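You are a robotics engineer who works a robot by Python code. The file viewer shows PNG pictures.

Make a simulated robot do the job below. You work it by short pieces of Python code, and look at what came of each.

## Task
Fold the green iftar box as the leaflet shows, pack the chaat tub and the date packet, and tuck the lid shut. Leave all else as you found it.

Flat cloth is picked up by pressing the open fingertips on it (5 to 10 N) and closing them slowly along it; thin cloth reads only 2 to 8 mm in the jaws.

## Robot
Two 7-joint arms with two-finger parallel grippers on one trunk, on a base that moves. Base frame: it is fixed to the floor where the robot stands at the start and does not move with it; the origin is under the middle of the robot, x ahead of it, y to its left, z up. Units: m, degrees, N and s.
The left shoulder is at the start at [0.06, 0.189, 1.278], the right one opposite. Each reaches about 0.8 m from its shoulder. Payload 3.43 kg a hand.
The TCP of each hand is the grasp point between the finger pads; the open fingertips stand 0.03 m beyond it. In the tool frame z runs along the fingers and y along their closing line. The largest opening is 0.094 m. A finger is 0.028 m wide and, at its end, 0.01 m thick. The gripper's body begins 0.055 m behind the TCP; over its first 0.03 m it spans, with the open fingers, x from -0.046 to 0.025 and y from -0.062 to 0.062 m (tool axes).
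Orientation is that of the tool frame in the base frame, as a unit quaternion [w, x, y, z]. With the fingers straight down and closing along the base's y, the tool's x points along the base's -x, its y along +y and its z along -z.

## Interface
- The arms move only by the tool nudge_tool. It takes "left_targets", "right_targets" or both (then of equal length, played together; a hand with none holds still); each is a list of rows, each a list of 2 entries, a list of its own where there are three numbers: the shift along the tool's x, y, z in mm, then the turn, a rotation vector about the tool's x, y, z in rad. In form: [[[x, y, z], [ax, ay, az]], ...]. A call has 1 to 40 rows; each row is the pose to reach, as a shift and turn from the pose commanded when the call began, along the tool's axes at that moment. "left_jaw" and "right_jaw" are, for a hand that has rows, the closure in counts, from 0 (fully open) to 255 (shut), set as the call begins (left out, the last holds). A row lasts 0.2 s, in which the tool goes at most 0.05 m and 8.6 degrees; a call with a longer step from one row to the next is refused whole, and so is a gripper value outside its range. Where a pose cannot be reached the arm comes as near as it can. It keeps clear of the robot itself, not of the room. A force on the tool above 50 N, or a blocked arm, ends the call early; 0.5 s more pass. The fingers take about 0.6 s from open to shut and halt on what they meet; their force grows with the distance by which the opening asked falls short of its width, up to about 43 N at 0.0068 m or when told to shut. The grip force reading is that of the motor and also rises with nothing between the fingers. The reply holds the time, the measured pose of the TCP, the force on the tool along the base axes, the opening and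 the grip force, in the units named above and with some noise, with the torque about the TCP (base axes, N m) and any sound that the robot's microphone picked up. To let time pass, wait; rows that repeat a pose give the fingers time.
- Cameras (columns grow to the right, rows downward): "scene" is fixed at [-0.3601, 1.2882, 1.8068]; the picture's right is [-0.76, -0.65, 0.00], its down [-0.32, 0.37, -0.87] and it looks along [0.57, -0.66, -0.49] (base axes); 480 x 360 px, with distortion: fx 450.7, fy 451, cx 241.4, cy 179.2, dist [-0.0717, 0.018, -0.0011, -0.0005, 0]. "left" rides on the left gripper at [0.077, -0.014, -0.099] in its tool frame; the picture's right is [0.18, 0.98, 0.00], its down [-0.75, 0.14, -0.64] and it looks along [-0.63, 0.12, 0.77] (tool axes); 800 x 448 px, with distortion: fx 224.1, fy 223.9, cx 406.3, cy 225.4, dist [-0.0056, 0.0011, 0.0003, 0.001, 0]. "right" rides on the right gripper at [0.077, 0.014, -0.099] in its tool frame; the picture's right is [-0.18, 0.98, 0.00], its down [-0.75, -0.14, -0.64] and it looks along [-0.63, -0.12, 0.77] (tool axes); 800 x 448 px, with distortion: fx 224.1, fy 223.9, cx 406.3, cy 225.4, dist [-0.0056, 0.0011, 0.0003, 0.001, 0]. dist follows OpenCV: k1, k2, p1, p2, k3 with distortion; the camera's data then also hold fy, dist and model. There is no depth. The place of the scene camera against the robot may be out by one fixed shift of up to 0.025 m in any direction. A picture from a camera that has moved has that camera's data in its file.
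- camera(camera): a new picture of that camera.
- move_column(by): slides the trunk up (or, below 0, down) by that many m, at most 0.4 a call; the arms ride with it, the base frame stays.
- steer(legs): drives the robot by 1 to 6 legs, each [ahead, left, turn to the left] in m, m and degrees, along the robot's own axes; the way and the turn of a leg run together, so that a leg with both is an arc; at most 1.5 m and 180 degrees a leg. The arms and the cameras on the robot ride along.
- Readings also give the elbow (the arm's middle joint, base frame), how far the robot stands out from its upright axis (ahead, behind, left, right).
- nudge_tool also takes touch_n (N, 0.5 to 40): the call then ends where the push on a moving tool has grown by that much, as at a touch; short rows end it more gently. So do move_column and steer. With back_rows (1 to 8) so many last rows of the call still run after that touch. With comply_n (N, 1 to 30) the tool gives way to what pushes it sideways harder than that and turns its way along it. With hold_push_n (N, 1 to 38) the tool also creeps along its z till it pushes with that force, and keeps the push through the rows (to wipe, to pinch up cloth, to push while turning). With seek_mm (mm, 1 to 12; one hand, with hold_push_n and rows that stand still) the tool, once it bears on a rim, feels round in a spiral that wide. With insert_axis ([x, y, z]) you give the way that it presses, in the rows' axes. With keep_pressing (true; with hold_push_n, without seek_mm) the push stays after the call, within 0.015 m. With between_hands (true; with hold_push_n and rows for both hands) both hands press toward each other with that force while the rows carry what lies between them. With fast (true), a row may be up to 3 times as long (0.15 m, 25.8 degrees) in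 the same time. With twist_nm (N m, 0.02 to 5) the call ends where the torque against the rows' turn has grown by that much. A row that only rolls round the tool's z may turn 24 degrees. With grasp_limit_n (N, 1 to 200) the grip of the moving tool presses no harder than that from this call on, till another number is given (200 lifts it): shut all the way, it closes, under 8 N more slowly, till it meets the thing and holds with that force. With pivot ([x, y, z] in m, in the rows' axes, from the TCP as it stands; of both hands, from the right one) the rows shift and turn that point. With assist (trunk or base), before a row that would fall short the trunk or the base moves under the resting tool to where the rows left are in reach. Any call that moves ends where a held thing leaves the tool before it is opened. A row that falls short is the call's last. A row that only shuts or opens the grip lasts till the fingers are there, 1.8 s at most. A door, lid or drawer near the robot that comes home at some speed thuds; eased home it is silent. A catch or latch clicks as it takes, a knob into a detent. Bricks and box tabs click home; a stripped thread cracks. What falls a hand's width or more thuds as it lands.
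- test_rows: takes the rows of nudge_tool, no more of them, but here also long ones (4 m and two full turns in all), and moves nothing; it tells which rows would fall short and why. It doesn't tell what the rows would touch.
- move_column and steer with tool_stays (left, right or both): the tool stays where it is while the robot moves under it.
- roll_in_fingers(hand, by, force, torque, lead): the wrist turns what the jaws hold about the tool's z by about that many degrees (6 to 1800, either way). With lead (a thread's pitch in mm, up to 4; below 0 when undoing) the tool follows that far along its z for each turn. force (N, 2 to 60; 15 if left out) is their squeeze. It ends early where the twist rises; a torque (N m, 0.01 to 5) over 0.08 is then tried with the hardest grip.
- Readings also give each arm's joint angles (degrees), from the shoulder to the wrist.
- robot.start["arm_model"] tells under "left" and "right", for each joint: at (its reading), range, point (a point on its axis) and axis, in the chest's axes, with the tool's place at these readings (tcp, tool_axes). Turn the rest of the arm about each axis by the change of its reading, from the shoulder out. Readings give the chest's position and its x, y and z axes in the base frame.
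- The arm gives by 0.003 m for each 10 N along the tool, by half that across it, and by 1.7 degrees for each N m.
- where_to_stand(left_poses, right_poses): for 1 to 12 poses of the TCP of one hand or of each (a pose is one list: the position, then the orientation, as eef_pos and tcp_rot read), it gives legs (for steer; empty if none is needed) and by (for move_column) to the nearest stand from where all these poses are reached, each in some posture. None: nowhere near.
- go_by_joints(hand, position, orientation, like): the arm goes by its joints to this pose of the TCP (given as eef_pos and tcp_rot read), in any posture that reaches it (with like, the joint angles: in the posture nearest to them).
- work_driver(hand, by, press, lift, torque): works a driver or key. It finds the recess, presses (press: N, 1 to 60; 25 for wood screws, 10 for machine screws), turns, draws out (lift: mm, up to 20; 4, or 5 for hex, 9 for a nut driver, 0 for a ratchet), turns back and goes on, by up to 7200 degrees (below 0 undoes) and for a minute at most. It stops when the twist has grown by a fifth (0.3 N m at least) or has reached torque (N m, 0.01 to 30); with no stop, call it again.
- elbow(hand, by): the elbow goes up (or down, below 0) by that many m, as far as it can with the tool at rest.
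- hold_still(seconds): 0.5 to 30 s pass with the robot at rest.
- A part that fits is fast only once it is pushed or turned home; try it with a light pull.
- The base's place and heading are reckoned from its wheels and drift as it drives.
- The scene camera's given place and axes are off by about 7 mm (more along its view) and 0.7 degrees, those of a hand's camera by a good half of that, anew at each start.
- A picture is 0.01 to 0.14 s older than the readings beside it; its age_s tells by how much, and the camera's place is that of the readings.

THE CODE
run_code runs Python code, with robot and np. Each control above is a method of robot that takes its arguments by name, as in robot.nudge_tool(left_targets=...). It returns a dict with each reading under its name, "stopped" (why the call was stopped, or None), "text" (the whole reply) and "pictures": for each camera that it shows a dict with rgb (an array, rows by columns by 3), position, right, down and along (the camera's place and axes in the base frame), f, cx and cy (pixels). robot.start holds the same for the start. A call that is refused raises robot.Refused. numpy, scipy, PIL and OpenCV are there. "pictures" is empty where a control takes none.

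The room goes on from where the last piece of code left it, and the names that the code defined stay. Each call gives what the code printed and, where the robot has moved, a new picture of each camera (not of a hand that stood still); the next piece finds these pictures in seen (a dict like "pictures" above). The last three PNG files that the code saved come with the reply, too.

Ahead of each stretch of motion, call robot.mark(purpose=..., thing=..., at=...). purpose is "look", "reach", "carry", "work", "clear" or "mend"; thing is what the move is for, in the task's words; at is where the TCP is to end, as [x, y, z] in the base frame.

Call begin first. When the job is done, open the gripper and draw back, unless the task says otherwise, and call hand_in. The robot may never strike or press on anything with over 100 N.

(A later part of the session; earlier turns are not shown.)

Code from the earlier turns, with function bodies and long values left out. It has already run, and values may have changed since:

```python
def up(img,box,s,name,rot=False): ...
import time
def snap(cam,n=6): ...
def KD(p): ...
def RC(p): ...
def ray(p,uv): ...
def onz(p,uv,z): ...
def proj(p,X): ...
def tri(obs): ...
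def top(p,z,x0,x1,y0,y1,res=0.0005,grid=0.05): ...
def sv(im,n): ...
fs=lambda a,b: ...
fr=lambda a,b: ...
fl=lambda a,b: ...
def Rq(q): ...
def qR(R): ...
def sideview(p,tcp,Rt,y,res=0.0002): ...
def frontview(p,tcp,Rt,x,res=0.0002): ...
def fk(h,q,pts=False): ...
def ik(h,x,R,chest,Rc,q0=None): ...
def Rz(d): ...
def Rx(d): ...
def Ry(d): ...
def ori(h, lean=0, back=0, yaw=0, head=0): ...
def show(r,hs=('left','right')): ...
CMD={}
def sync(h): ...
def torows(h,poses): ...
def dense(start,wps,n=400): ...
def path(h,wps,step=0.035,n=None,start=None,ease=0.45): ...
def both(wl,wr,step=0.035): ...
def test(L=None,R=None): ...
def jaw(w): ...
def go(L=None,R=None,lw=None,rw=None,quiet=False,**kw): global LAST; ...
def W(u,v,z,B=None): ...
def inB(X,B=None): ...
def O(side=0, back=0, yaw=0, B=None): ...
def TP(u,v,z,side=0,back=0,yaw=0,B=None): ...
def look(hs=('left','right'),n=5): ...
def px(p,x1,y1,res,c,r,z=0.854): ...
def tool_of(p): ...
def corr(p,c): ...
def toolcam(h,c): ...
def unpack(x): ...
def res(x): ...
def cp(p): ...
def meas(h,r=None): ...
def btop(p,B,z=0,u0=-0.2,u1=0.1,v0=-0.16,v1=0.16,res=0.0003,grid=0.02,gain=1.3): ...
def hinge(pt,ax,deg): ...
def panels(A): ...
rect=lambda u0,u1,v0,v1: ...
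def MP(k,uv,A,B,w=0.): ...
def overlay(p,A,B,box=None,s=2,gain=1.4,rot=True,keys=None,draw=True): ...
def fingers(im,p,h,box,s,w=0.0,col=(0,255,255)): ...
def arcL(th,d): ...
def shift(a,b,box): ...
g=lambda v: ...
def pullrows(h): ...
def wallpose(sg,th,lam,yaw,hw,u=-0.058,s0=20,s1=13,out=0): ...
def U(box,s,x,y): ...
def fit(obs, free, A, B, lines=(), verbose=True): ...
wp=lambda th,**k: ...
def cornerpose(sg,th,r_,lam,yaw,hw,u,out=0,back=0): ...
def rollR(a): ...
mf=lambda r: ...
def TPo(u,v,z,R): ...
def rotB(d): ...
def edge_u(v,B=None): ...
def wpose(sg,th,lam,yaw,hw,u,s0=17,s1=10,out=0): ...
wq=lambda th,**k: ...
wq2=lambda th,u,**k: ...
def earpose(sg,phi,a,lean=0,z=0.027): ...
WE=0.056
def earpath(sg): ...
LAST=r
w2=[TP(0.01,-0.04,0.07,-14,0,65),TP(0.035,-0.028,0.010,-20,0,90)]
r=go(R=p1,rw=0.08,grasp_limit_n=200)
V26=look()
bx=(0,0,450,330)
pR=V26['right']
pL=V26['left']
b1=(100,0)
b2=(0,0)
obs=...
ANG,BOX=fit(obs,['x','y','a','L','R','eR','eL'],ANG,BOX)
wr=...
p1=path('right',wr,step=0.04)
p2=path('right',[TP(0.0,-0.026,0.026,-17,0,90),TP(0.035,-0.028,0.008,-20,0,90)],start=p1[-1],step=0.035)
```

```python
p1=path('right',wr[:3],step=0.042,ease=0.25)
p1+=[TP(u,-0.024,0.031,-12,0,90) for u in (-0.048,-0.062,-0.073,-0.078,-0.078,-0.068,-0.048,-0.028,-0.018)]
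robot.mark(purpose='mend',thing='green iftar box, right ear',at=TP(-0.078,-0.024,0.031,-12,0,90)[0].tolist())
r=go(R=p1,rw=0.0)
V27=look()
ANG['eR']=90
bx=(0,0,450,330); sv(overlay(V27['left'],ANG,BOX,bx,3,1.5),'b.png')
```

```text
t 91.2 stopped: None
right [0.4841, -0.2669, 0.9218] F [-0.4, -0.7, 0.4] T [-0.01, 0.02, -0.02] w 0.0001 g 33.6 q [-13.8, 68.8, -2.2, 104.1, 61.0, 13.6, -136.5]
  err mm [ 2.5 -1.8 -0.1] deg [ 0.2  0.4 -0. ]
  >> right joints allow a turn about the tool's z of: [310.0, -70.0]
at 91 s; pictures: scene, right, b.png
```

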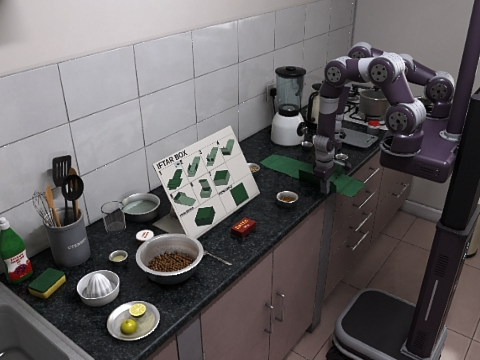

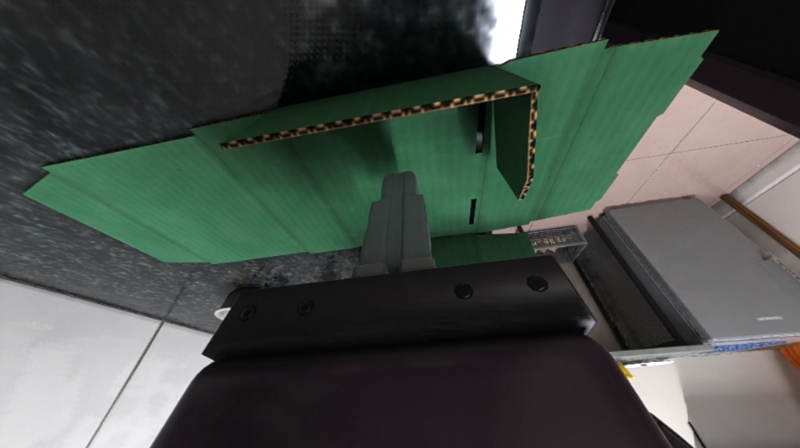

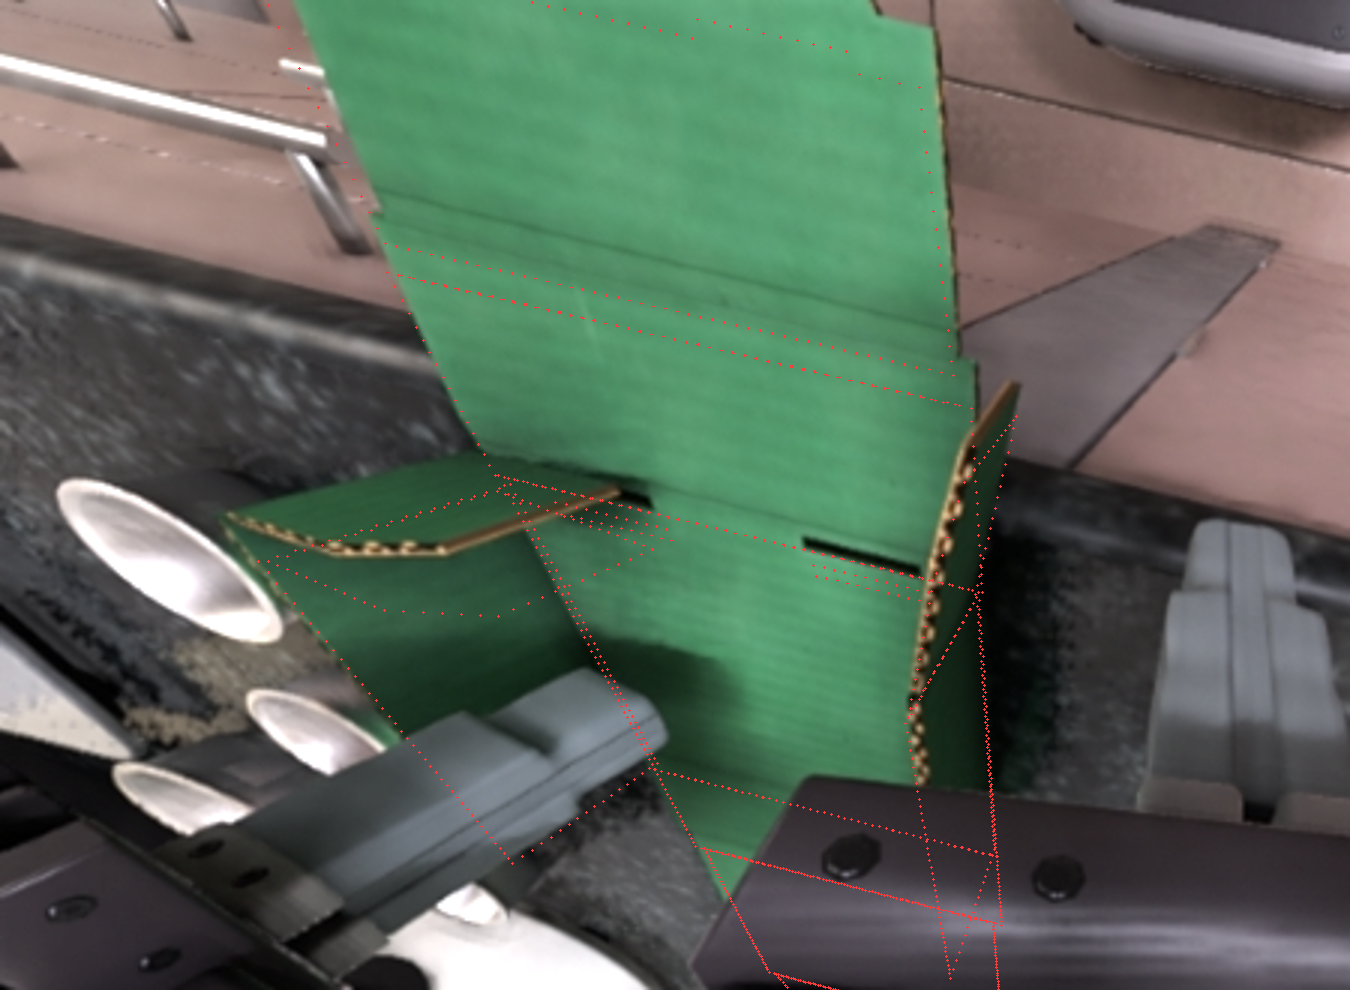

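```python
pR=V27['right'];pL=V27['left'];b2=(0,0)
obs=[(pL,'base',(-59.2,-23.8),U(b2,3,651,504)),(pL,'base',(-59.2,23.8),U(b2,3,805,542)),(pL,'eR',(-122.7,-120,-1.2),U(b2,3,447,549)),(pL,'eR',(-122.7,-80,-1.2),U(b2,3,618,491)),(pL,'R',(-63,-131.5,-1.2),U(b2,3,226,517)),
(pL,'F',(-122,77.7),U(b2,3,975,363)),(pL,'F',(-122,-77.7),U(b2,3,371,213)),(pL,'eL',(-122.7,80,-1.2),U(b2,3,1015,384)),(pR,'R',(64.3,-132,-1.2),(221,147)),(pR,'R',(-63,-131.5,-1.2),(537,89)),(pR,'eR',(-122.7,-120,-1.2),(521,199)),(pR,'B',(122.5,-76.7),(190,130))]
ANG,BOX=fit(obs,['x','y','a','R','eR','eL'],ANG,BOX)
sv(overlay(V27['right'],ANG,BOX,(0,0,800,300),1.75,1.5),'a.png')
```

```text
{'x': 485.9, 'y': -233.6, 'a': 2.9, 'R': 79.0, 'eR': 82.1, 'eL': -8.8} res [ 4.7 -0.3  4.  -0.1  0.2 -1.1  3.  -1.4  0.  -1.   3.   0.1 -1.1 -0.7
  0.4 -3.8 -1.1  0.3 -1.2 -1.7 -0.8  0.  -0.1 -0.2]
at 91 s; pictures: a.png
```

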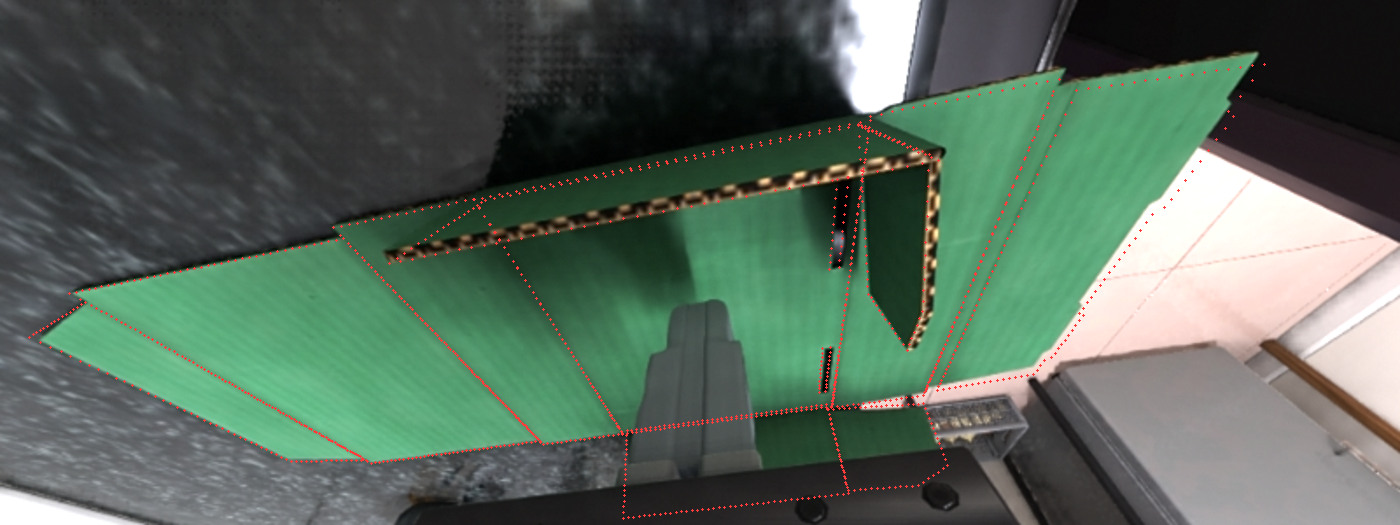

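```python
sync('right');sync('left')
pr=path('right',[TP(0.015,-0.027,0.022,-17,0,90),TP(0.036,-0.028,0.0075,-20,0,90)],n=5)
def earL(phi,a,z,lean=9):
    f=np.radians(phi); c=np.array([-63-a*np.cos(f)-1.25*np.sin(f),a*np.sin(f)-1.25*np.cos(f)])-np.array([13.2,5 if phi<=90 else -5])
    n=c[1]-5-WE*500; l=np.radians(lean)   # n measured in the leaning wall's frame, t up the wall
    t=z*1000
    return TP(c[0]/1000,(76.5-n*np.cos(l)+t*np.sin(l))/1000,(t*np.cos(l)+n*np.sin(l))/1000,lean)
wl=[earL(-12,36,0.025),earL(5,37,0.025),earL(28,39,0.025),earL(52,41,0.026),earL(73,42,0.028),earL(90,43,0.029),earL(108,39,0.029),TP(-0.052,0.078,0.028,8),TP(-0.045,0.0795,0.028,8)]
print((inB(CMD['left'][0]+CMD['left'][1][:,2]*0.03)*1000).round(0)); print([(inB(p+R[:,2]*0.03)*1000).round(0).tolist() for p,R in wl])
pl=path('left',[TP(-0.112,0.150,0.020,9)],n=5)
test(pl,pr)
robot.mark(purpose='reach',thing='green iftar box, left ear',at=pl[-1][0].tolist())
r=go(pl,pr,quiet=True)
sync('right'); r=go(R=[CMD['right']]*3,hold_push_n=22,keep_pressing=True)
sw=path('left',wl,n=14)
test(sw)
V28=look()
sv(overlay(V28['left'],ANG,BOX,(0,0,560,330),2.4,1.5),'b.png')
```

```text
[-100.  147.   29.]
[[-111.0, 127.0, 17.0], [-113.0, 116.0, 19.0], [-111.0, 101.0, 21.0], [-102.0, 87.0, 25.0], [-90.0, 79.0, 28.0], [-77.0, 76.0, 29.0], [-65.0, 72.0, 30.0], [-52.0, 78.0, 28.0], [-45.0, 80.0, 28.0]]
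every row is in reach
t 93.6 stopped: None
right [0.5214, -0.266, 0.8954] F [-1.9, -7.3, 21.6] T [-0.29, 0.1, -0.02] w 0.0001 g 33.4 q [-9.2, 77.0, -2.6, 91.4, 62.6, 21.9, -140.5]
  err mm [ 0.5  1.4 -5.7] deg [-0.3 -0.3 -0. ]
  >> right joints allow a turn about the tool's z of: [310.0, -30.0]
every row is in reach
at 94 s; pictures: scene, right, left, b.png
```

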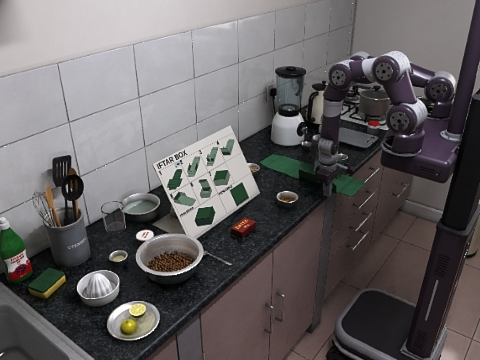

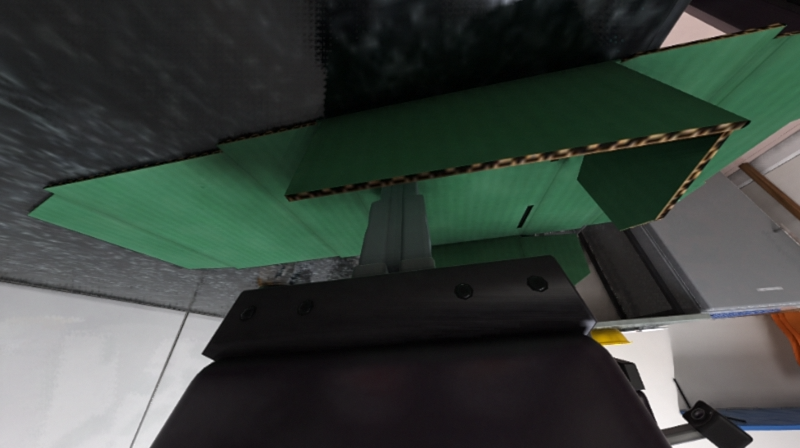

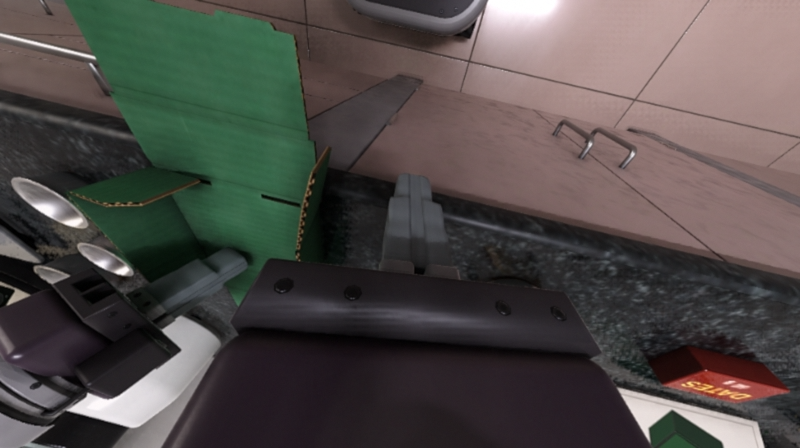

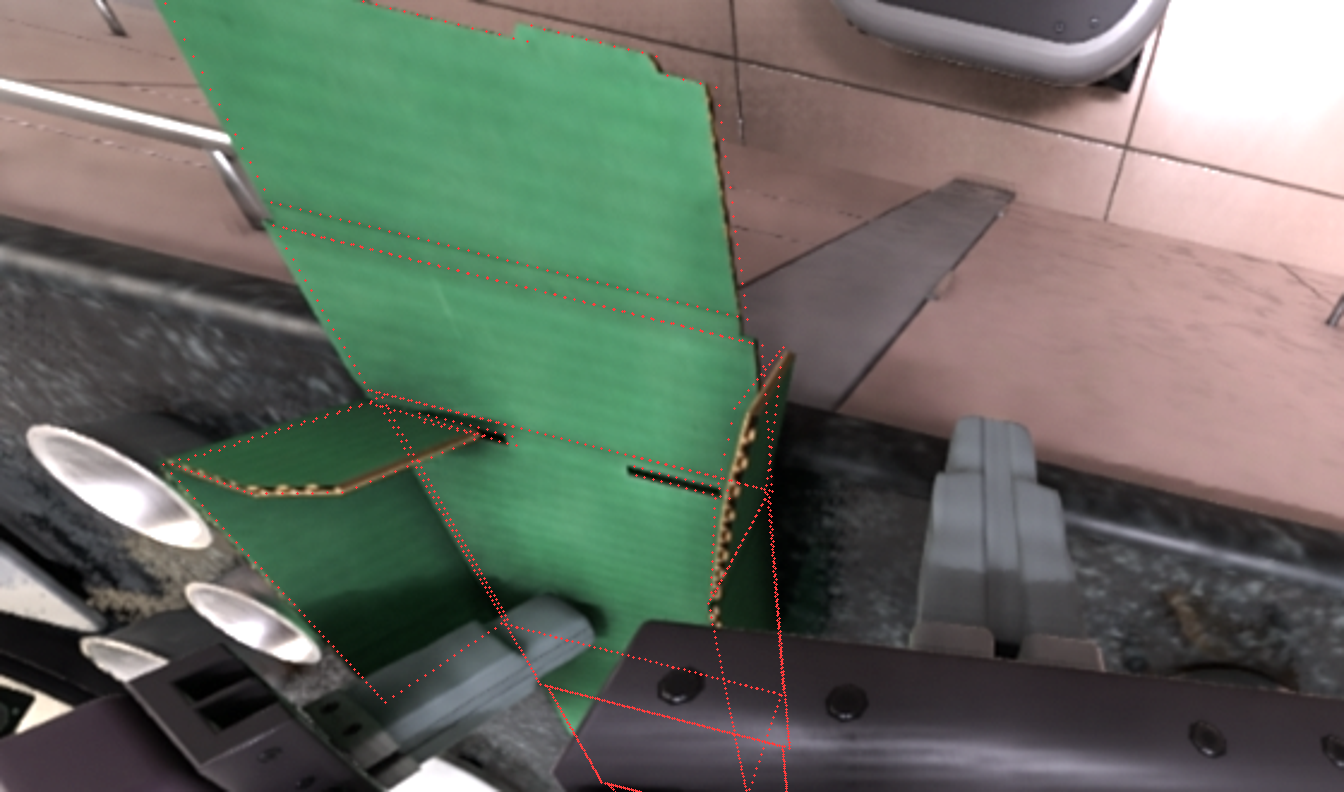

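```python
robot.mark(purpose='work',thing='green iftar box, left ear',at=sw[-1][0].tolist())
r=go(sw,lw=WE)
print(r['right_force'])
V29=look()
ANG['eL']=125
sv(overlay(V29['left'],ANG,BOX,(0,0,560,330),2.4,1.5),'b.png')
```

```text
t 96.9 stopped: None
left [0.4336, -0.1512, 0.9228] F [-0.1, -1.3, 0.4] T [-0.08, 0.02, -0.02] w 0.0563 g 0.5 q [-15.4, 53.4, 24.0, 98.4, 75.5, 8.0, -60.3]
  err mm [-0.5  1.   1.2] deg [-0.  -0.2  0.2]
  >> left joints allow a turn about the tool's z of: [170.0, -250.0]
[-2.1, -5.5, 21.5]
at 97 s; pictures: scene, left, b.png
```

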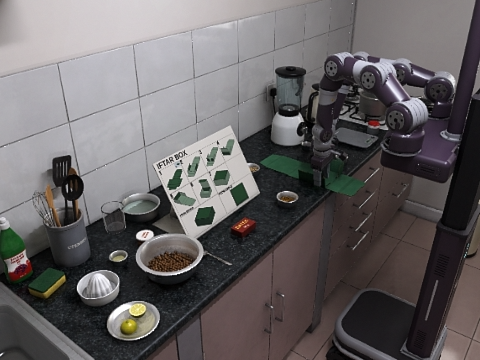

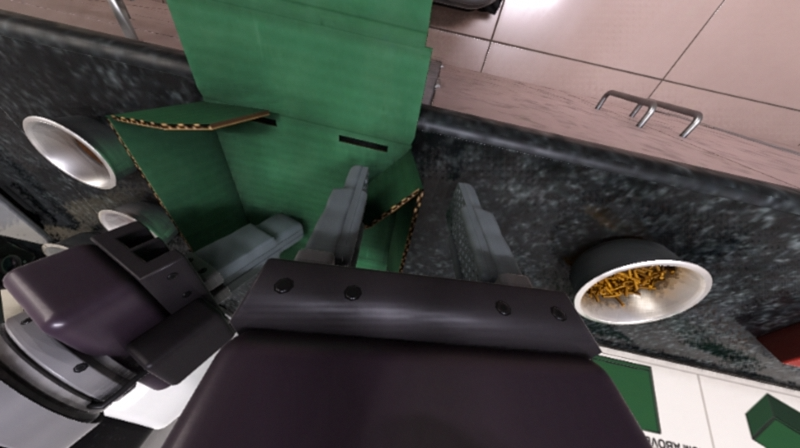

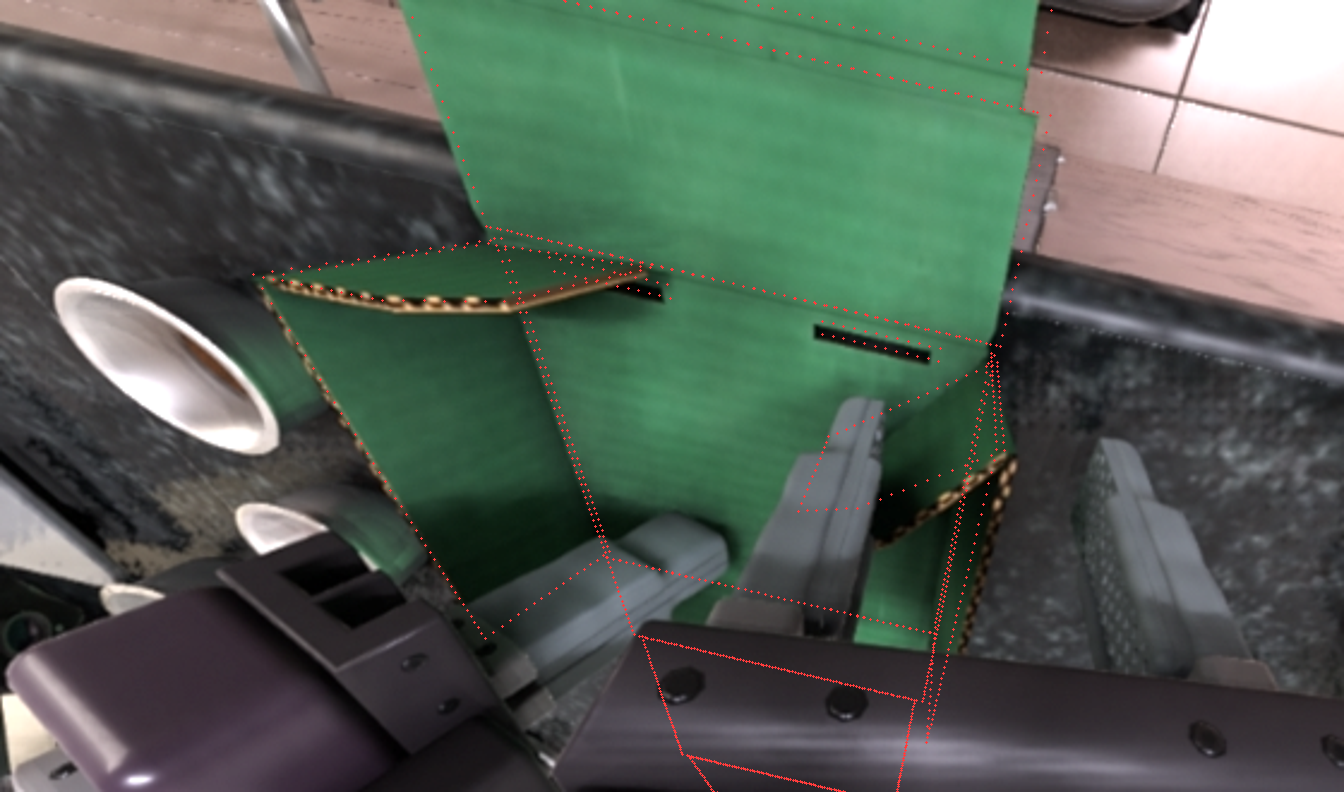

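```python
p1=path('left',[TP(-0.045,0.068,0.028,4)],n=3)+[TP(-0.045,0.068,0.028,4)]*2
p2=path('left',[TP(-0.056,0.052,0.029,8),TP(-0.066,0.043,0.030,12)],n=4,start=p1[-1],ease=0.2)
p3=path('left',[TP(-0.072,0.052,0.050,14),TP(-0.085,0.058,0.078,14)],n=4,start=p2[-1],ease=0.3)
test(p1+p2+p3)
robot.mark(purpose='work',thing='green iftar box, left ear',at=p1[-1][0].tolist())
r=go(p1,lw=0.020); mf(r)
V30=look(('left',))
robot.mark(purpose='clear',thing='green iftar box, left ear',at=p3[-1][0].tolist())
r=go(p2+p3,lw=0.07)
V31=look()
ANG['eL']=153;ANG['L']=90
sv(overlay(V30['left'],ANG,BOX,(0,0,560,330),2.4,1.5),'a.png')
ANG['eL']=84;ANG['L']=81
sv(overlay(V31['left'],ANG,BOX,(100,50,560,330),3,1.5),'b.png')
```

```text
every row is in reach
t 98.0 stopped: None
left [0.4355, -0.1635, 0.9234] F [-1.0, -0.1, 0.4] T [-0.02, -0.05, 0.03] w 0.0199 g 1.3 q [-19.8, 63.6, 4.2, 108.9, 65.1, 4.3, -45.8]
  err mm [-2.3  0.4  1.8] deg [-0.  -0.1  0.1]
  >> left joints allow a turn about the tool's z of: [170.0, -230.0]
['left_mean force: [-0.24, -0.17, 0.3]', 'right_mean force: [-2.61, -5.87, 21.63]']
t 100.2 stopped: None
left [0.3958, -0.1701, 0.9733] F [0.2, -0.6, 0.3] T [0.01, 0.02, 0.04] w 0.0702 g 0.0 q [-16.9, 34.8, 39.0, 102.2, 90.0, 13.4, -73.1]
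  err mm [-0.4  1.3  1.6] deg [-0.  -0.1  0.2]
  >> left joints allow a turn about the tool's z of: [160.0, -270.0]
at 100 s; pictures: scene, left, a.png, b.png
```

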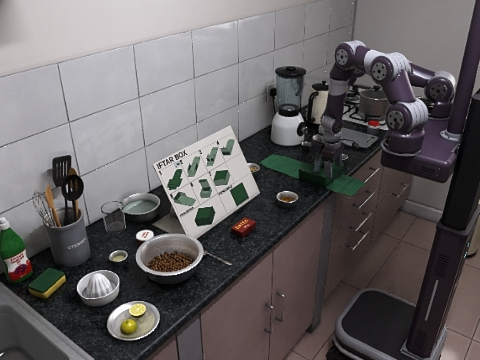

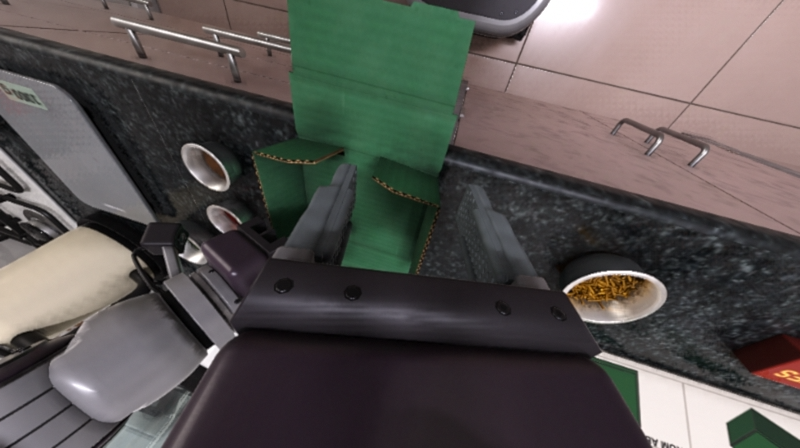

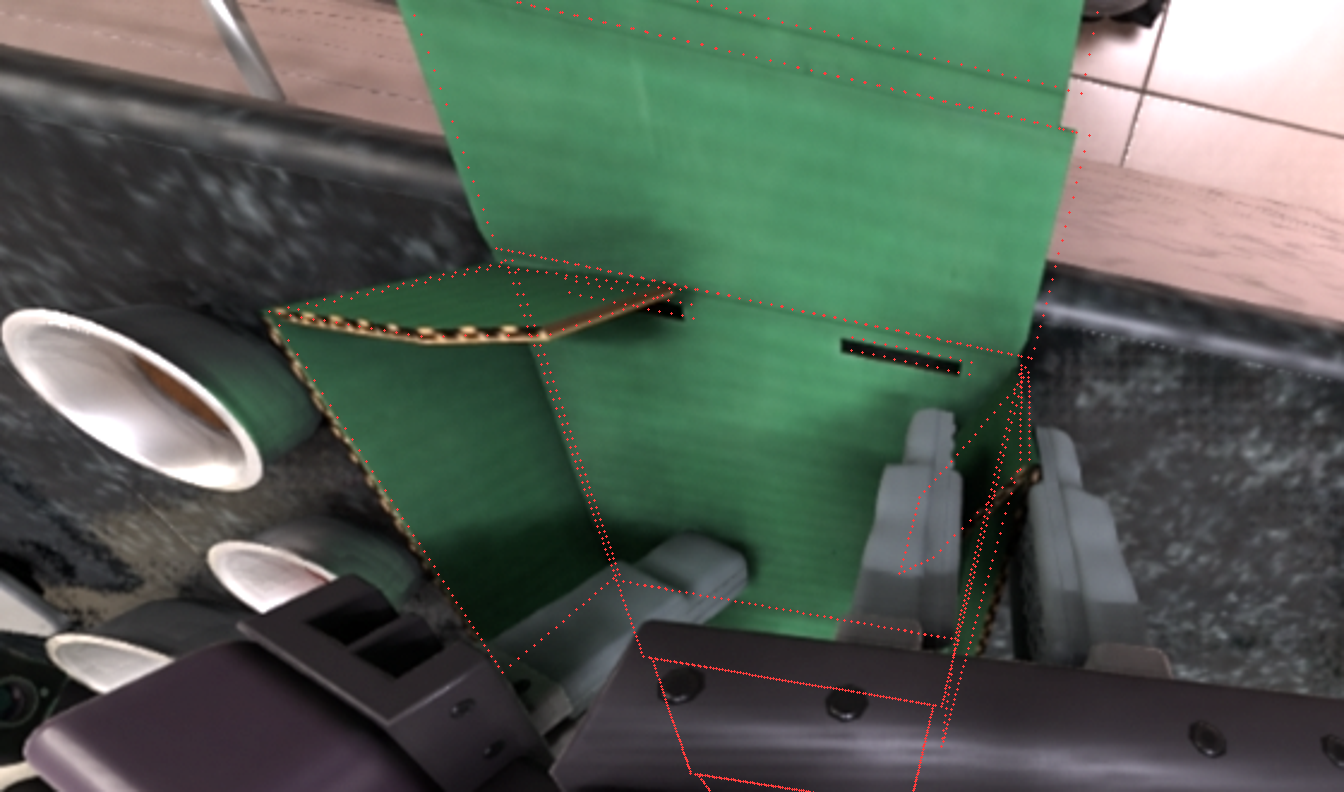

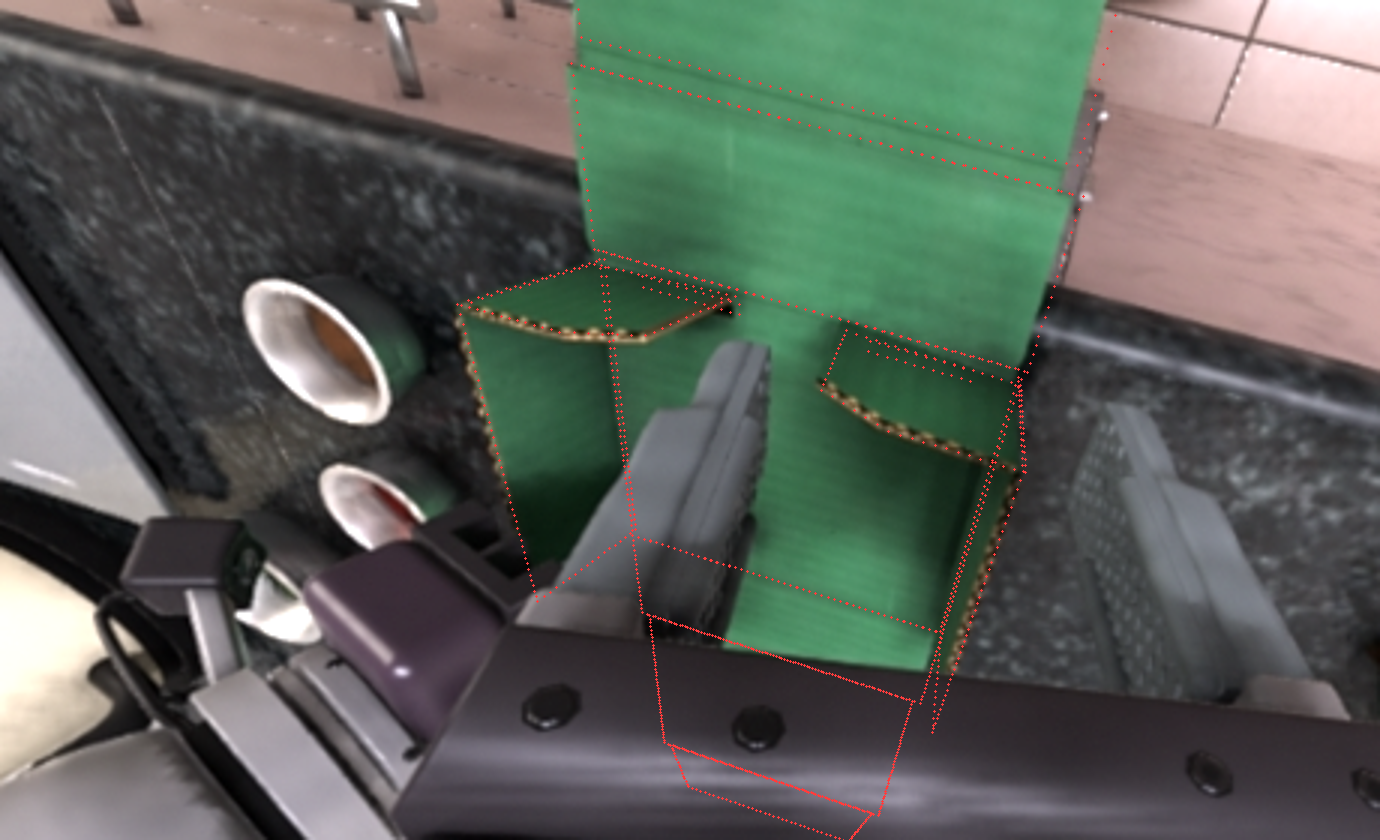

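```python
from scipy.optimize import minimize
pL=V31['left'];b2=(100,50)
obs=[(pL,'eR',(-122.7,-120,-1.2),U(b2,3,648,338)),(pL,'eR',(-122.7,-80,-1.2),U(b2,3,728,299)),(pL,'R',(-63,-131.5,-1.2),U(b2,3,459,306)),(pL,'F',(-122,77.7),U(b2,3,1072,198)),(pL,'F',(-122,-77.7),U(b2,3,567,64)),
(pL,'eL',(-122.7,120,-1.2),U(b2,3,820,382)),(pL,'L',(-63,131.5,-1.2),U(b2,3,1022,471)),(pL,'F',(-66,77.7),U(b2,3,1022,368)),(pL,'F',(-66,-77.7),U(b2,3,595,250))]
ANG,BOX=fit(obs,['x','y','a','L','R','eR','eL'],ANG,BOX)
def chain(th,Ls,o,sgn):
    P=[np.array(o,float)];a=np.cumsum(th)
    for L_,x in zip(Ls,a): P.append(P[-1]+L_*np.array([sgn*np.cos(x),np.sin(x)]))
    return np.array(P)
def fingerpolys(c,beta,w):
    b=np.radians(beta); ax=np.array([-np.sin(b),np.cos(b)]); y=np.array([np.cos(b),np.sin(b)])
    return [(c+s*(w/2+5)*y+15*ax,y,ax,5,15) for s in (1,-1)]+[(c+s*(w/2+8.5)*y+57.5*ax,y,ax,8.5,27.5) for s in (1,-1)]
def pens(P,polys,ht=1.25):
    out=[]
    for c,y,ax,hy,ha in polys:
        for sy in (-1,1):
            q=c+sy*hy*y-ha*ax
            for i in range(len(P)-1):
                d=P[i+1]-P[i];L_=np.hypot(*d);d=d/L_;s=(q-P[i])@d;n=(q-P[i])@np.array([-d[1],d[0]])*SG
                out.append((ht-n if (0<=s<=L_ and -6<n<ht) else 0.,s))
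        for pt in P[1:]:
            r_=pt-c;a_=hy+ht*0.5-abs(r_@y);b_=ha+ht*0.5-abs(r_@ax)
            out.append((max(0,min(a_,b_)),r_@ax if a_<b_ else r_@y))
    return np.array(out)
def simulate(traj,Ls,o,sgn,mu,k,yl,tf,th0=None,rest0=None,stop=91,extra=None):
    global SG; SG=1 if sgn<0 else -1
    th=np.zeros(3) if th0 is None else np.radians(th0); rest=np.zeros(3) if rest0 is None else np.radians(rest0); res=[];KC=8.
    k=np.array(k)*1000; tf=np.array(tf)*1000; prevp=None
    for polys in traj:
        if prevp is None: prevp=polys
        pv=pens(chain(th,Ls,o,sgn),prevp); N=pv[:,0]*KC
        def E(x):
            P=chain(x,Ls,o,sgn); pp=pens(P,polys); e=np.abs(x-rest); Y=np.radians(yl)
            v=np.sum(k*np.where(e<Y,0.5*e*e,Y*(e-0.5*Y)))+np.sum(tf*np.sqrt((x-th)**2+1e-6))+0.5*KC*np.sum(pp[:,0]**2)+mu*np.sum(N*np.sqrt(np.minimum((pp[:,1]-pv[:,1])**2,25)+1e-3))
            return v+3000*max(0,x[0]-np.radians(stop))**2*5+(extra(P) if extra else 0)
        s=minimize(E,th,method='Nelder-Mead',options=dict(initial_simplex=np.vstack([th,th+0.02*np.eye(3)]),xatol=2e-4,fatol=1e-3,maxfev=500))
        th=s.x; e=th-rest; Y=np.radians(yl); rest=rest+np.where(np.abs(e)>Y,e-np.sign(e)*Y,0); prevp=polys
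        res.append((np.degrees(th),pens(chain(th,Ls,o,sgn),polys)))
    return res
LF=[54.5,7,55];OF=(-66,-1.25)
# way of the rear finger's back corner / pad corner, given as hand tip centre (u,z), lean, opening
def cen(corner,beta,w,which):
    b=np.radians(beta); y=np.array([np.cos(b),np.sin(b)])
    return np.array(corner,float)-{'back':w/2+10,'pad':w/2,'front':-w/2}[which]*y
def nom(F,T,lev):
    P=chain(np.radians([F,T*0.55,T*0.45]),LF,OF,-1); d=(P[3]-P[2])/55; return P[2]+lev*d+1.25*np.array([-d[1],d[0]])
WF=46;BT=42
KEY=[(cen((-167.5,-22),BT,WF,'back'),BT),(cen((-166,-5),BT,WF,'back'),BT),(cen((-162,14),BT,WF,'back'),BT),(cen((-153,35),BT,WF,'back'),BT),(cen(nom(30,18,31),BT,WF,'back'),BT),(cen(nom(43,28,31),BT,WF,'back'),BT),(cen(nom(56,37,31),BT,WF,'back'),BT),
 (cen(nom(68,44,31),BT+3,WF,'back'),BT+3),(cen((-78,43),48,WF,'front'),48),(cen((-67.3,43),48,WF,'front'),48),(cen((-67.3,42),30,WF,'front'),30),(cen((-67.3,39),12,WF,'front'),12),(cen((-67.3,34),0,WF,'front'),0)]
print([(c.round(0).tolist(),b) for c,b in KEY])
def dens(KEY,w,st=1.5):
    T=[]
    for (a,b),(c,d) in zip(KEY[:-1],KEY[1:]):
        n=int(max(np.linalg.norm(c-a)+abs(d-b)*0.5,1)/st)+1
        T+=[(a+(c-a)*t,b+(d-b)*t) for t in np.arange(1,n+1)/n]
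    return T
T=dens(KEY,WF); t0=time.time()
def report(res,T,every=9):
    for i in list(range(0,len(T),every))+[len(T)-1]:
        th,pp=res[i]; P=chain(np.radians(th),LF,OF,-1)
        zear=np.interp(-63,P[2:,0],P[2:,1]) if P[3,0]>-63 else np.nan
        print(T[i][0].round(0),round(T[i][1]),th.round(0),'z@ear %.0f'%zear,[(int(j),round(pp[j,0]*8,1),round(pp[j,1])) for j in np.nonzero(pp[:,0]>0.005)[0]])
for mu in (0.3,0.6):
    print('mu',mu); report(simulate([fingerpolys(c,b,WF) for c,b in T],LF,OF,-1,mu,[0.105,0.1,0.1],78,[0.02]*3),T)
print(time.time()-t0)
```

```text
{'x': 487.4, 'y': -234.8, 'a': 3.1, 'L': 80.5, 'R': 80.4, 'eR': 83.3, 'eL': 81.4} res [-0.2  0.3  1.8 -0.4 -0.9  0.6  1.7 -1.5 -0.3 -0.6 -0.4 -0.1  0.2  0.7
 -0.1  1.9 -1.3  1. ]
[([-192.0, -44.0], 42), ([-191.0, -27.0], 42), ([-187.0, -8.0], 42), ([-178.0, 13.0], 42), ([-165.0, 31.0], 42), ([-145.0, 49.0], 42), ([-122.0, 60.0], 42), ([-99.0, 62.0], 45), ([-63.0, 60.0], 48), ([-52.0, 60.0], 48), ([-47.0, 54.0], 30), ([-45.0, 44.0], 12), ([-44.0, 34.0], 0)]
mu 0.3
[-192.  -43.] 42 [0. 0. 0.] z@ear nan []
[-191.  -30.] 42 [5. 0. 0.] z@ear nan [(8, np.float64(0.3), 9)]
[-188.  -17.] 42 [11.  2.  1.] z@ear nan [(8, np.float64(0.4), 9)]
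[-185.   -4.] 42 [15.  4.  3.] z@ear nan [(8, np.float64(0.6), 9)]
[-180.    8.] 42 [20.  6.  4.] z@ear nan [(8, np.float64(0.5), 9)]
[-173.   19.] 42 [23.  9.  7.] z@ear nan [(8, np.float64(0.6), 9)]
[-166.   29.] 42 [29. 11.  8.] z@ear nan [(5, np.float64(0.8), 31)]
[-156.   39.] 42 [37. 11.  9.] z@ear nan [(5, np.float64(1.1), 30)]
[-146.   48.] 42 [44. 13.  9.] z@ear nan [(5, np.float64(1.1), 30)]
[-135.   54.] 42 [49. 18. 13.] z@ear nan [(5, np.float64(1.4), 30)]
[-124.   59.] 42 [56. 19. 14.] z@ear nan [(5, np.float64(1.3), 30)]
[-111.   61.] 43 [61. 24. 17.] z@ear nan [(5, np.float64(1.6), 30)]
[-99.  62.] 45 [68. 25. 18.] z@ear nan [(5, np.float64(1.6), 31)]
[-86.  61.] 46 [73. 29. 21.] z@ear 84 [(5, np.float64(1.8), 32)]
[-74.  61.] 47 [77. 33. 25.] z@ear 71 [(2, np.float64(2.1), 26)]
[-61.  60.] 48 [84. 34. 26.] z@ear 63 [(2, np.float64(2.1), 29)]
[-51.  59.] 45 [90. 35. 27.] z@ear 59 [(2, np.float64(2.1), 32), (12, np.float64(0.0), 44)]
[-48.  54.] 32 [91. 43. 34.] z@ear 58 [(2, np.float64(2.4), 33)]
[-46.  48.] 19 [91. 52. 42.] z@ear 57 [(2, np.float64(2.6), 35)]
[-45.  40.] 8 [90. 60. 51.] z@ear 57 [(2, np.float64(2.7), 41), (12, np.float64(0.4), 38)]
[-44.  34.] 0 [90. 65. 56.] z@ear 56 [(2, np.float64(2.6), 45), (12, np.float64(1.5), 35)]
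mu 0.6
[-192.  -43.] 42 [0. 0. 0.] z@ear nan []
[-191.  -30.] 42 [5. 0. 0.] z@ear nan [(8, np.float64(0.3), 9)]
[-188.  -17.] 42 [11.  2.  1.] z@ear nan [(8, np.float64(0.4), 9)]
[-185.   -4.] 42 [15.  4.  3.] z@ear nan [(8, np.float64(0.7), 9)]
[-180.    8.] 42 [20.  6.  5.] z@ear nan [(8, np.float64(0.4), 9)]
[-173.   19.] 42 [23. 10.  7.] z@ear nan [(8, np.float64(0.6), 9)]
[-166.   29.] 42 [29. 11.  9.] z@ear nan [(5, np.float64(0.8), 31)]
[-156.   39.] 42 [36. 12.  9.] z@ear nan [(5, np.float64(1.1), 30)]
[-146.   48.] 42 [44. 13. 10.] z@ear nan [(5, np.float64(1.0), 30)]
[-135.   54.] 42 [49. 19. 14.] z@ear nan [(5, np.float64(1.4), 30)]
[-124.   59.] 42 [56. 20. 14.] z@ear nan [(5, np.float64(1.2), 30)]
[-111.   61.] 43 [61. 24. 17.] z@ear nan [(5, np.float64(1.6), 31)]
[-99.  62.] 45 [68. 25. 18.] z@ear nan [(5, np.float64(1.4), 31)]
[-86.  61.] 46 [75. 27. 20.] z@ear 84 [(5, np.float64(1.6), 31)]
[-74.  61.] 47 [82. 28. 21.] z@ear 69 [(5, np.float64(1.6), 33)]
[-61.  60.] 48 [89. 28. 21.] z@ear 60 [(2, np.float64(1.8), 25)]
[-51.  59.] 45 [91. 34. 25.] z@ear 59 [(2, np.float64(2.0), 31)]
[-48.  54.] 32 [91. 44. 33.] z@ear 58 [(2, np.float64(2.3), 33)]
[-46.  48.] 19 [91. 53. 41.] z@ear 57 [(2, np.float64(2.6), 35)]
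[-45.  40.] 8 [91. 61. 49.] z@ear 57 [(2, np.float64(2.7), 39)]
[-44.  34.] 0 [91. 66. 55.] z@ear 56 [(2, np.float64(2.6), 43)]
23.97172260284424
at 100 s; pictures: none, as the robot has not moved
```

```python
VF=0.036; SD=10
def FP(c,beta,v=VF,sd=SD):
    b=np.radians(beta); c=np.array(c,float)+13.2*np.sin(np.radians(sd))*np.array([-np.sin(b),np.cos(b)])
    return TP(c[0]/1000,v,c[1]/1000,sd,beta,-90)
sync('left')
app=[TP(-0.15,0.05,0.075,12,15,-45),FP((-222,22),36),FP((-216,-12),41),FP((-197,-44),42)]
pa=path('left',app,step=0.04); print(len(pa))
test(pa)
fold=[FP(c,b) for c,b in KEY]
pf=path('left',fold,start=pa[-1],step=0.03); print(len(pf))
test(pa+pf[::2])
ch=np.array(LAST['chest position']);Rc=np.array(LAST['chest axes']).T if False else Rz(3.4)
q=LAST['left_joint angles']
for p,R in pa[2::3]+pf[1::3]+[pf[-1]]:
    q,e=ik('left',p,R,ch,Rc,q); print(q.round(0),round(e,1))
print(LAST['chest position'],LAST['chest axes'],LAST['trunk travel left (down, up)'])
```

```text
21
left hand would fall short: row 10, 11, 12, 13, 14, 15, 16, 17, 18, 19, 20, 21 (row 10: joint 3, 7 at its end (1 is at the shoulder); short by 0.013 m and 7.0 degrees; the last pose is in reach with the trunk moved by 0.05 m; with assist the robot looks for a place from which the rows are in reach)
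20
left hand would fall short: row 10, 11, 12, 13, 14, 15, 16, 17, 18, 19, 20, 21, 22, 23, 24, 25, 26, 27, 28, 29 (row 10: joint 3, 7 at its end (1 is at the shoulder); short by 0.013 m and 7.0 degrees; another posture of the arm reaches the last pose; with assist the robot looks for a place from which the rows are in reach)
[-20.  21.  60.  93.  95.  11. -87.] 0.0
[-24.   0.  88.  81.  97.   7. -99.] 0.0
[ -29.   -6.   93.   86.  155.   11. -170.] 7.9
[ -34.  -11.   93.   88.  142.    6. -170.] 68.5
[-68.  10.  93.  92.  36. -42. -45.] 0.0
[-81.  26.  93.  82.  47. -50. -52.] 0.0
[-78.  50.  89.  63.  47. -56. -55.] 0.0
[-74.  42.  90.  70.  44. -57. -57.] 0.0
[-61.  26.  88.  85.  36. -57. -63.] 0.0
[-43.  25.  84.  82.  25. -58. -74.] 0.0
[-33.  24.  77.  82.  15. -41. -75.] 0.0
[-27.  24.  70.  81.   2. -19. -67.] 0.0
[-23.  44.  36.  96. -34. -10. -34.] 0.0
[-21.  65.   1. 109. -99. -10.  30.] 0.0
[-21.  65.   1. 109. -99. -10.  30.] 0.0
[0.0469, -0.2428, 1.2983] [[0.9981, 0.0617, 0.0], [-0.0617, 0.9981, 0.0007], [0.0, -0.0007, 1.0]] [-0.869, 0.121]
at 100 s; pictures: scene
```

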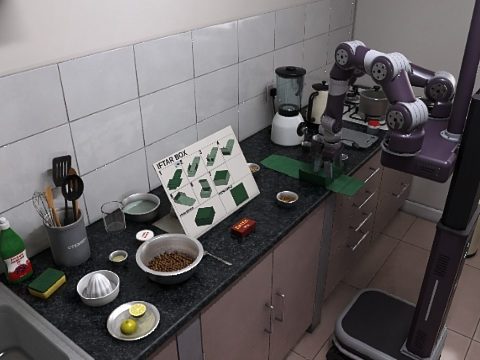

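```python
def mkkey(B0):
    return [(cen((-183.3+22*np.tan(np.radians(B0))-1,-24),B0,WF,'back'),B0),(cen((-172,-6),B0+1,WF,'back'),B0+1),(cen((-166,14),B0+3,WF,'back'),B0+3),(cen((-156,35),B0+6,WF,'back'),B0+6),(cen(nom(30,18,32),B0+9,WF,'back'),B0+9),(cen(nom(43,28,32),36,WF,'back'),36),(cen(nom(56,37,31),39,WF,'back'),39),
 (cen(nom(68,44,31),41,WF,'back'),41),(cen((-79,46),42,WF,'front'),42),(cen((-67.3,45),42,WF,'front'),42),(cen((-67.3,43),28,WF,'front'),28),(cen((-67.3,39),12,WF,'front'),12),(cen((-67.3,34),0,WF,'front'),0)]
KEY=mkkey(25); print([(c.round(0).tolist(),b) for c,b in KEY])
sds=[0,0,0,0,1,2,4,6,8,9,10,10,10]
for app in ([TP(-0.125,0.048,0.072,0,0,-20),TP(-0.19,0.04,0.055,-3,14,-60),FP((-216,-2),24,sd=0),FP(KEY[0][0]+[-4,0],25,sd=0)],
            [TP(-0.125,0.048,0.072,2,-4,-30),TP(-0.19,0.04,0.055,-6,8,-70),FP((-216,-2),22,sd=-2),FP(KEY[0][0]+[-4,0],25,sd=0)]):
    pa=path('left',app,step=0.04); fold=[FP(c,b,sd=s_) for (c,b),s_ in zip(KEY,sds)]
    pf=path('left',fold,start=pa[-1],step=0.03); print(len(pa),len(pf))
    test(pa); test(pa+pf[:40-len(pa)])
    q=LAST['left_joint angles']; out=[]
    for p,R in pa+pf:
        q,e=ik('left',p,R,ch,Rc,q); out.append((q.round(0).astype(int).tolist(),round(e,1)))
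    for o in out[::3]: print(o)
```

```text
[([-204.0, -38.0], 25), ([-202.0, -20.0], 26), ([-195.0, -1.0], 28), ([-184.0, 18.0], 31), ([-168.0, 35.0], 34), ([-148.0, 52.0], 36), ([-123.0, 61.0], 39), ([-101.0, 64.0], 41), ([-62.0, 61.0], 42), ([-50.0, 60.0], 42), ([-47.0, 54.0], 28), ([-45.0, 44.0], 12), ([-44.0, 34.0], 0)]
19 19
left hand would fall short: row 12, 13, 14, 15, 16, 17, 18, 19 (row 12: the arm would meet the robot's body; short by 0.007 m and 5.0 degrees; the last pose is in reach with the trunk moved by -0.35 m; with assist the robot looks for a place from which the rows are in reach)
left hand would fall short: row 12, 13, 14, 15, 16, 17, 18, 19, 20, 21, 22, 23, 24, 25, 26, 27 (row 12: the arm would meet the robot's body; short by 0.007 m and 5.0 degrees; another posture of the arm reaches the last pose; with assist the robot looks for a place from which the rows are in reach)
([-19, 35, 38, 103, 89, 12, -73], np.float64(0.0))
([-27, 39, 32, 108, 85, 4, -72], np.float64(0.0))
([-37, 29, 49, 101, 79, -3, -73], np.float64(0.0))
([-47, 15, 72, 93, 68, -10, -71], np.float64(0.0))
([-57, 11, 83, 88, 59, -18, -70], np.float64(0.0))
([-66, 18, 90, 80, 53, -26, -70], np.float64(0.0))
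([-66, 34, 91, 66, 49, -31, -71], np.float64(0.0))
([-66, 23, 90, 77, 52, -35, -74], np.float64(0.0))
([-56, 13, 90, 83, 45, -42, -78], np.float64(0.0))
([-37, 17, 90, 73, 23, -42, -80], np.float64(0.0))
([-29, 16, 84, 73, 9, -21, -73], np.float64(0.0))
([-24, 31, 58, 83, -26, -9, -41], np.float64(0.0))
([-21, 61, 7, 108, -75, -9, 6], np.float64(0.0))
19 19
left hand would fall short: row 14, 15, 16, 17, 18, 19 (row 14: the arm would meet the robot's body; short by 0.005 m and 2.0 degrees; the last pose is in reach with the trunk moved by -0.35 m; with assist the robot looks for a place from which the rows are in reach)
left hand would fall short: row 14, 15, 16, 17, 18, 19, 20, 21, 22, 23, 24, 25, 26, 27 (row 14: the arm would meet the robot's body; short by 0.005 m and 2.0 degrees; another posture of the arm reaches the last pose; with assist the robot looks for a place from which the rows are in reach)
([-18, 36, 37, 103, 87, 13, -73], np.float64(0.0))
([-23, 42, 27, 109, 77, 9, -70], np.float64(0.0))
([-30, 48, 16, 117, 65, 3, -69], np.float64(0.0))
([-40, 36, 38, 109, 58, -5, -71], np.float64(0.0))
([-51, 32, 50, 106, 50, -13, -70], np.float64(0.0))
([-63, 35, 63, 98, 42, -28, -61], np.float64(0.0))
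([-66, 48, 67, 85, 39, -38, -58], np.float64(0.0))
([-66, 40, 66, 94, 42, -42, -62], np.float64(0.0))
([-56, 32, 66, 100, 38, -51, -68], np.float64(0.0))
([-37, 34, 65, 93, 19, -53, -74], np.float64(0.0))
([-29, 32, 57, 93, 6, -31, -70], np.float64(0.0))
([-24, 39, 45, 93, -18, -13, -49], np.float64(0.0))
([-21, 63, 3, 110, -73, -9, 4], np.float64(0.0))
at 100 s; pictures: scene
```

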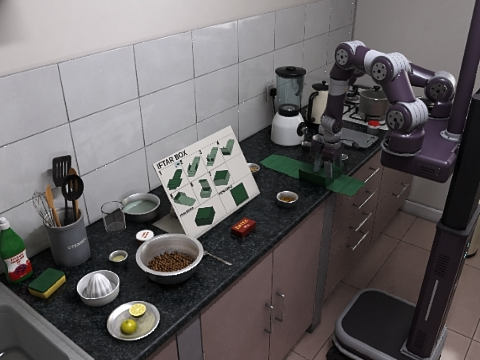

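```python
robot.mark(purpose='reach',thing='green iftar box, front wall',at=(CMD['left'][0]+Rz(3.3)@[-0.09,0,0]).tolist())
r=robot.steer(legs=[[-0.09,0,0]],tool_stays='right'); LAST=r; print(r['text'])
V32=look()
sv(overlay(V32['left'],ANG,BOX,(100,50,560,330),3,1.5),'b.png')
```

```text
clock: 102.9
left_eef_pos: [0.3031, -0.1771, 0.9729]
left_tcp_rot: [0.004, -0.025, 0.992, -0.122]
left_force: [-0.4, -0.3, -0.5]
left_wrist_torque: [-0.01, 0.03, -0.01]
left_gripper_width: 0.0702
left_grip_force: 0.1
left_joint angles: [-16.9, 34.5, 39.5, 102.1, 90.3, 13.4, -73.4]
left_elbow: [0.2489, -0.116, 1.4414]
right_eef_pos: [0.523, -0.2659, 0.8949]
right_tcp_rot: [-0.125, 0.714, -0.679, -0.12]
right_force: [3.7, -5.6, 19.2]
right_still pressing with: 22
right_wrist_torque: [-0.18, -0.1, 0.02]
right_gripper_width: 0.0001
right_grip_force: 33.9
right_joint angles: [-7.6, 91.3, -11.5, 64.5, 33.7, 36.8, -109.4]
right_elbow: [0.3403, -0.37, 1.287]
trunk travel left (down, up): [-0.87, 0.12]
robot x, y, heading: [-0.0472, -0.247, 3.1]
stands out: [0.615, 0.247, 0.27, 0.264]
chest position: [-0.0452, -0.247, 1.2981]
chest axes: [[0.9983, 0.0583, -0.0003], [-0.0583, 0.9983, 0.0007], [0.0004, -0.0007, 1.0]]
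at 103 s; pictures: scene, left, b.png
```

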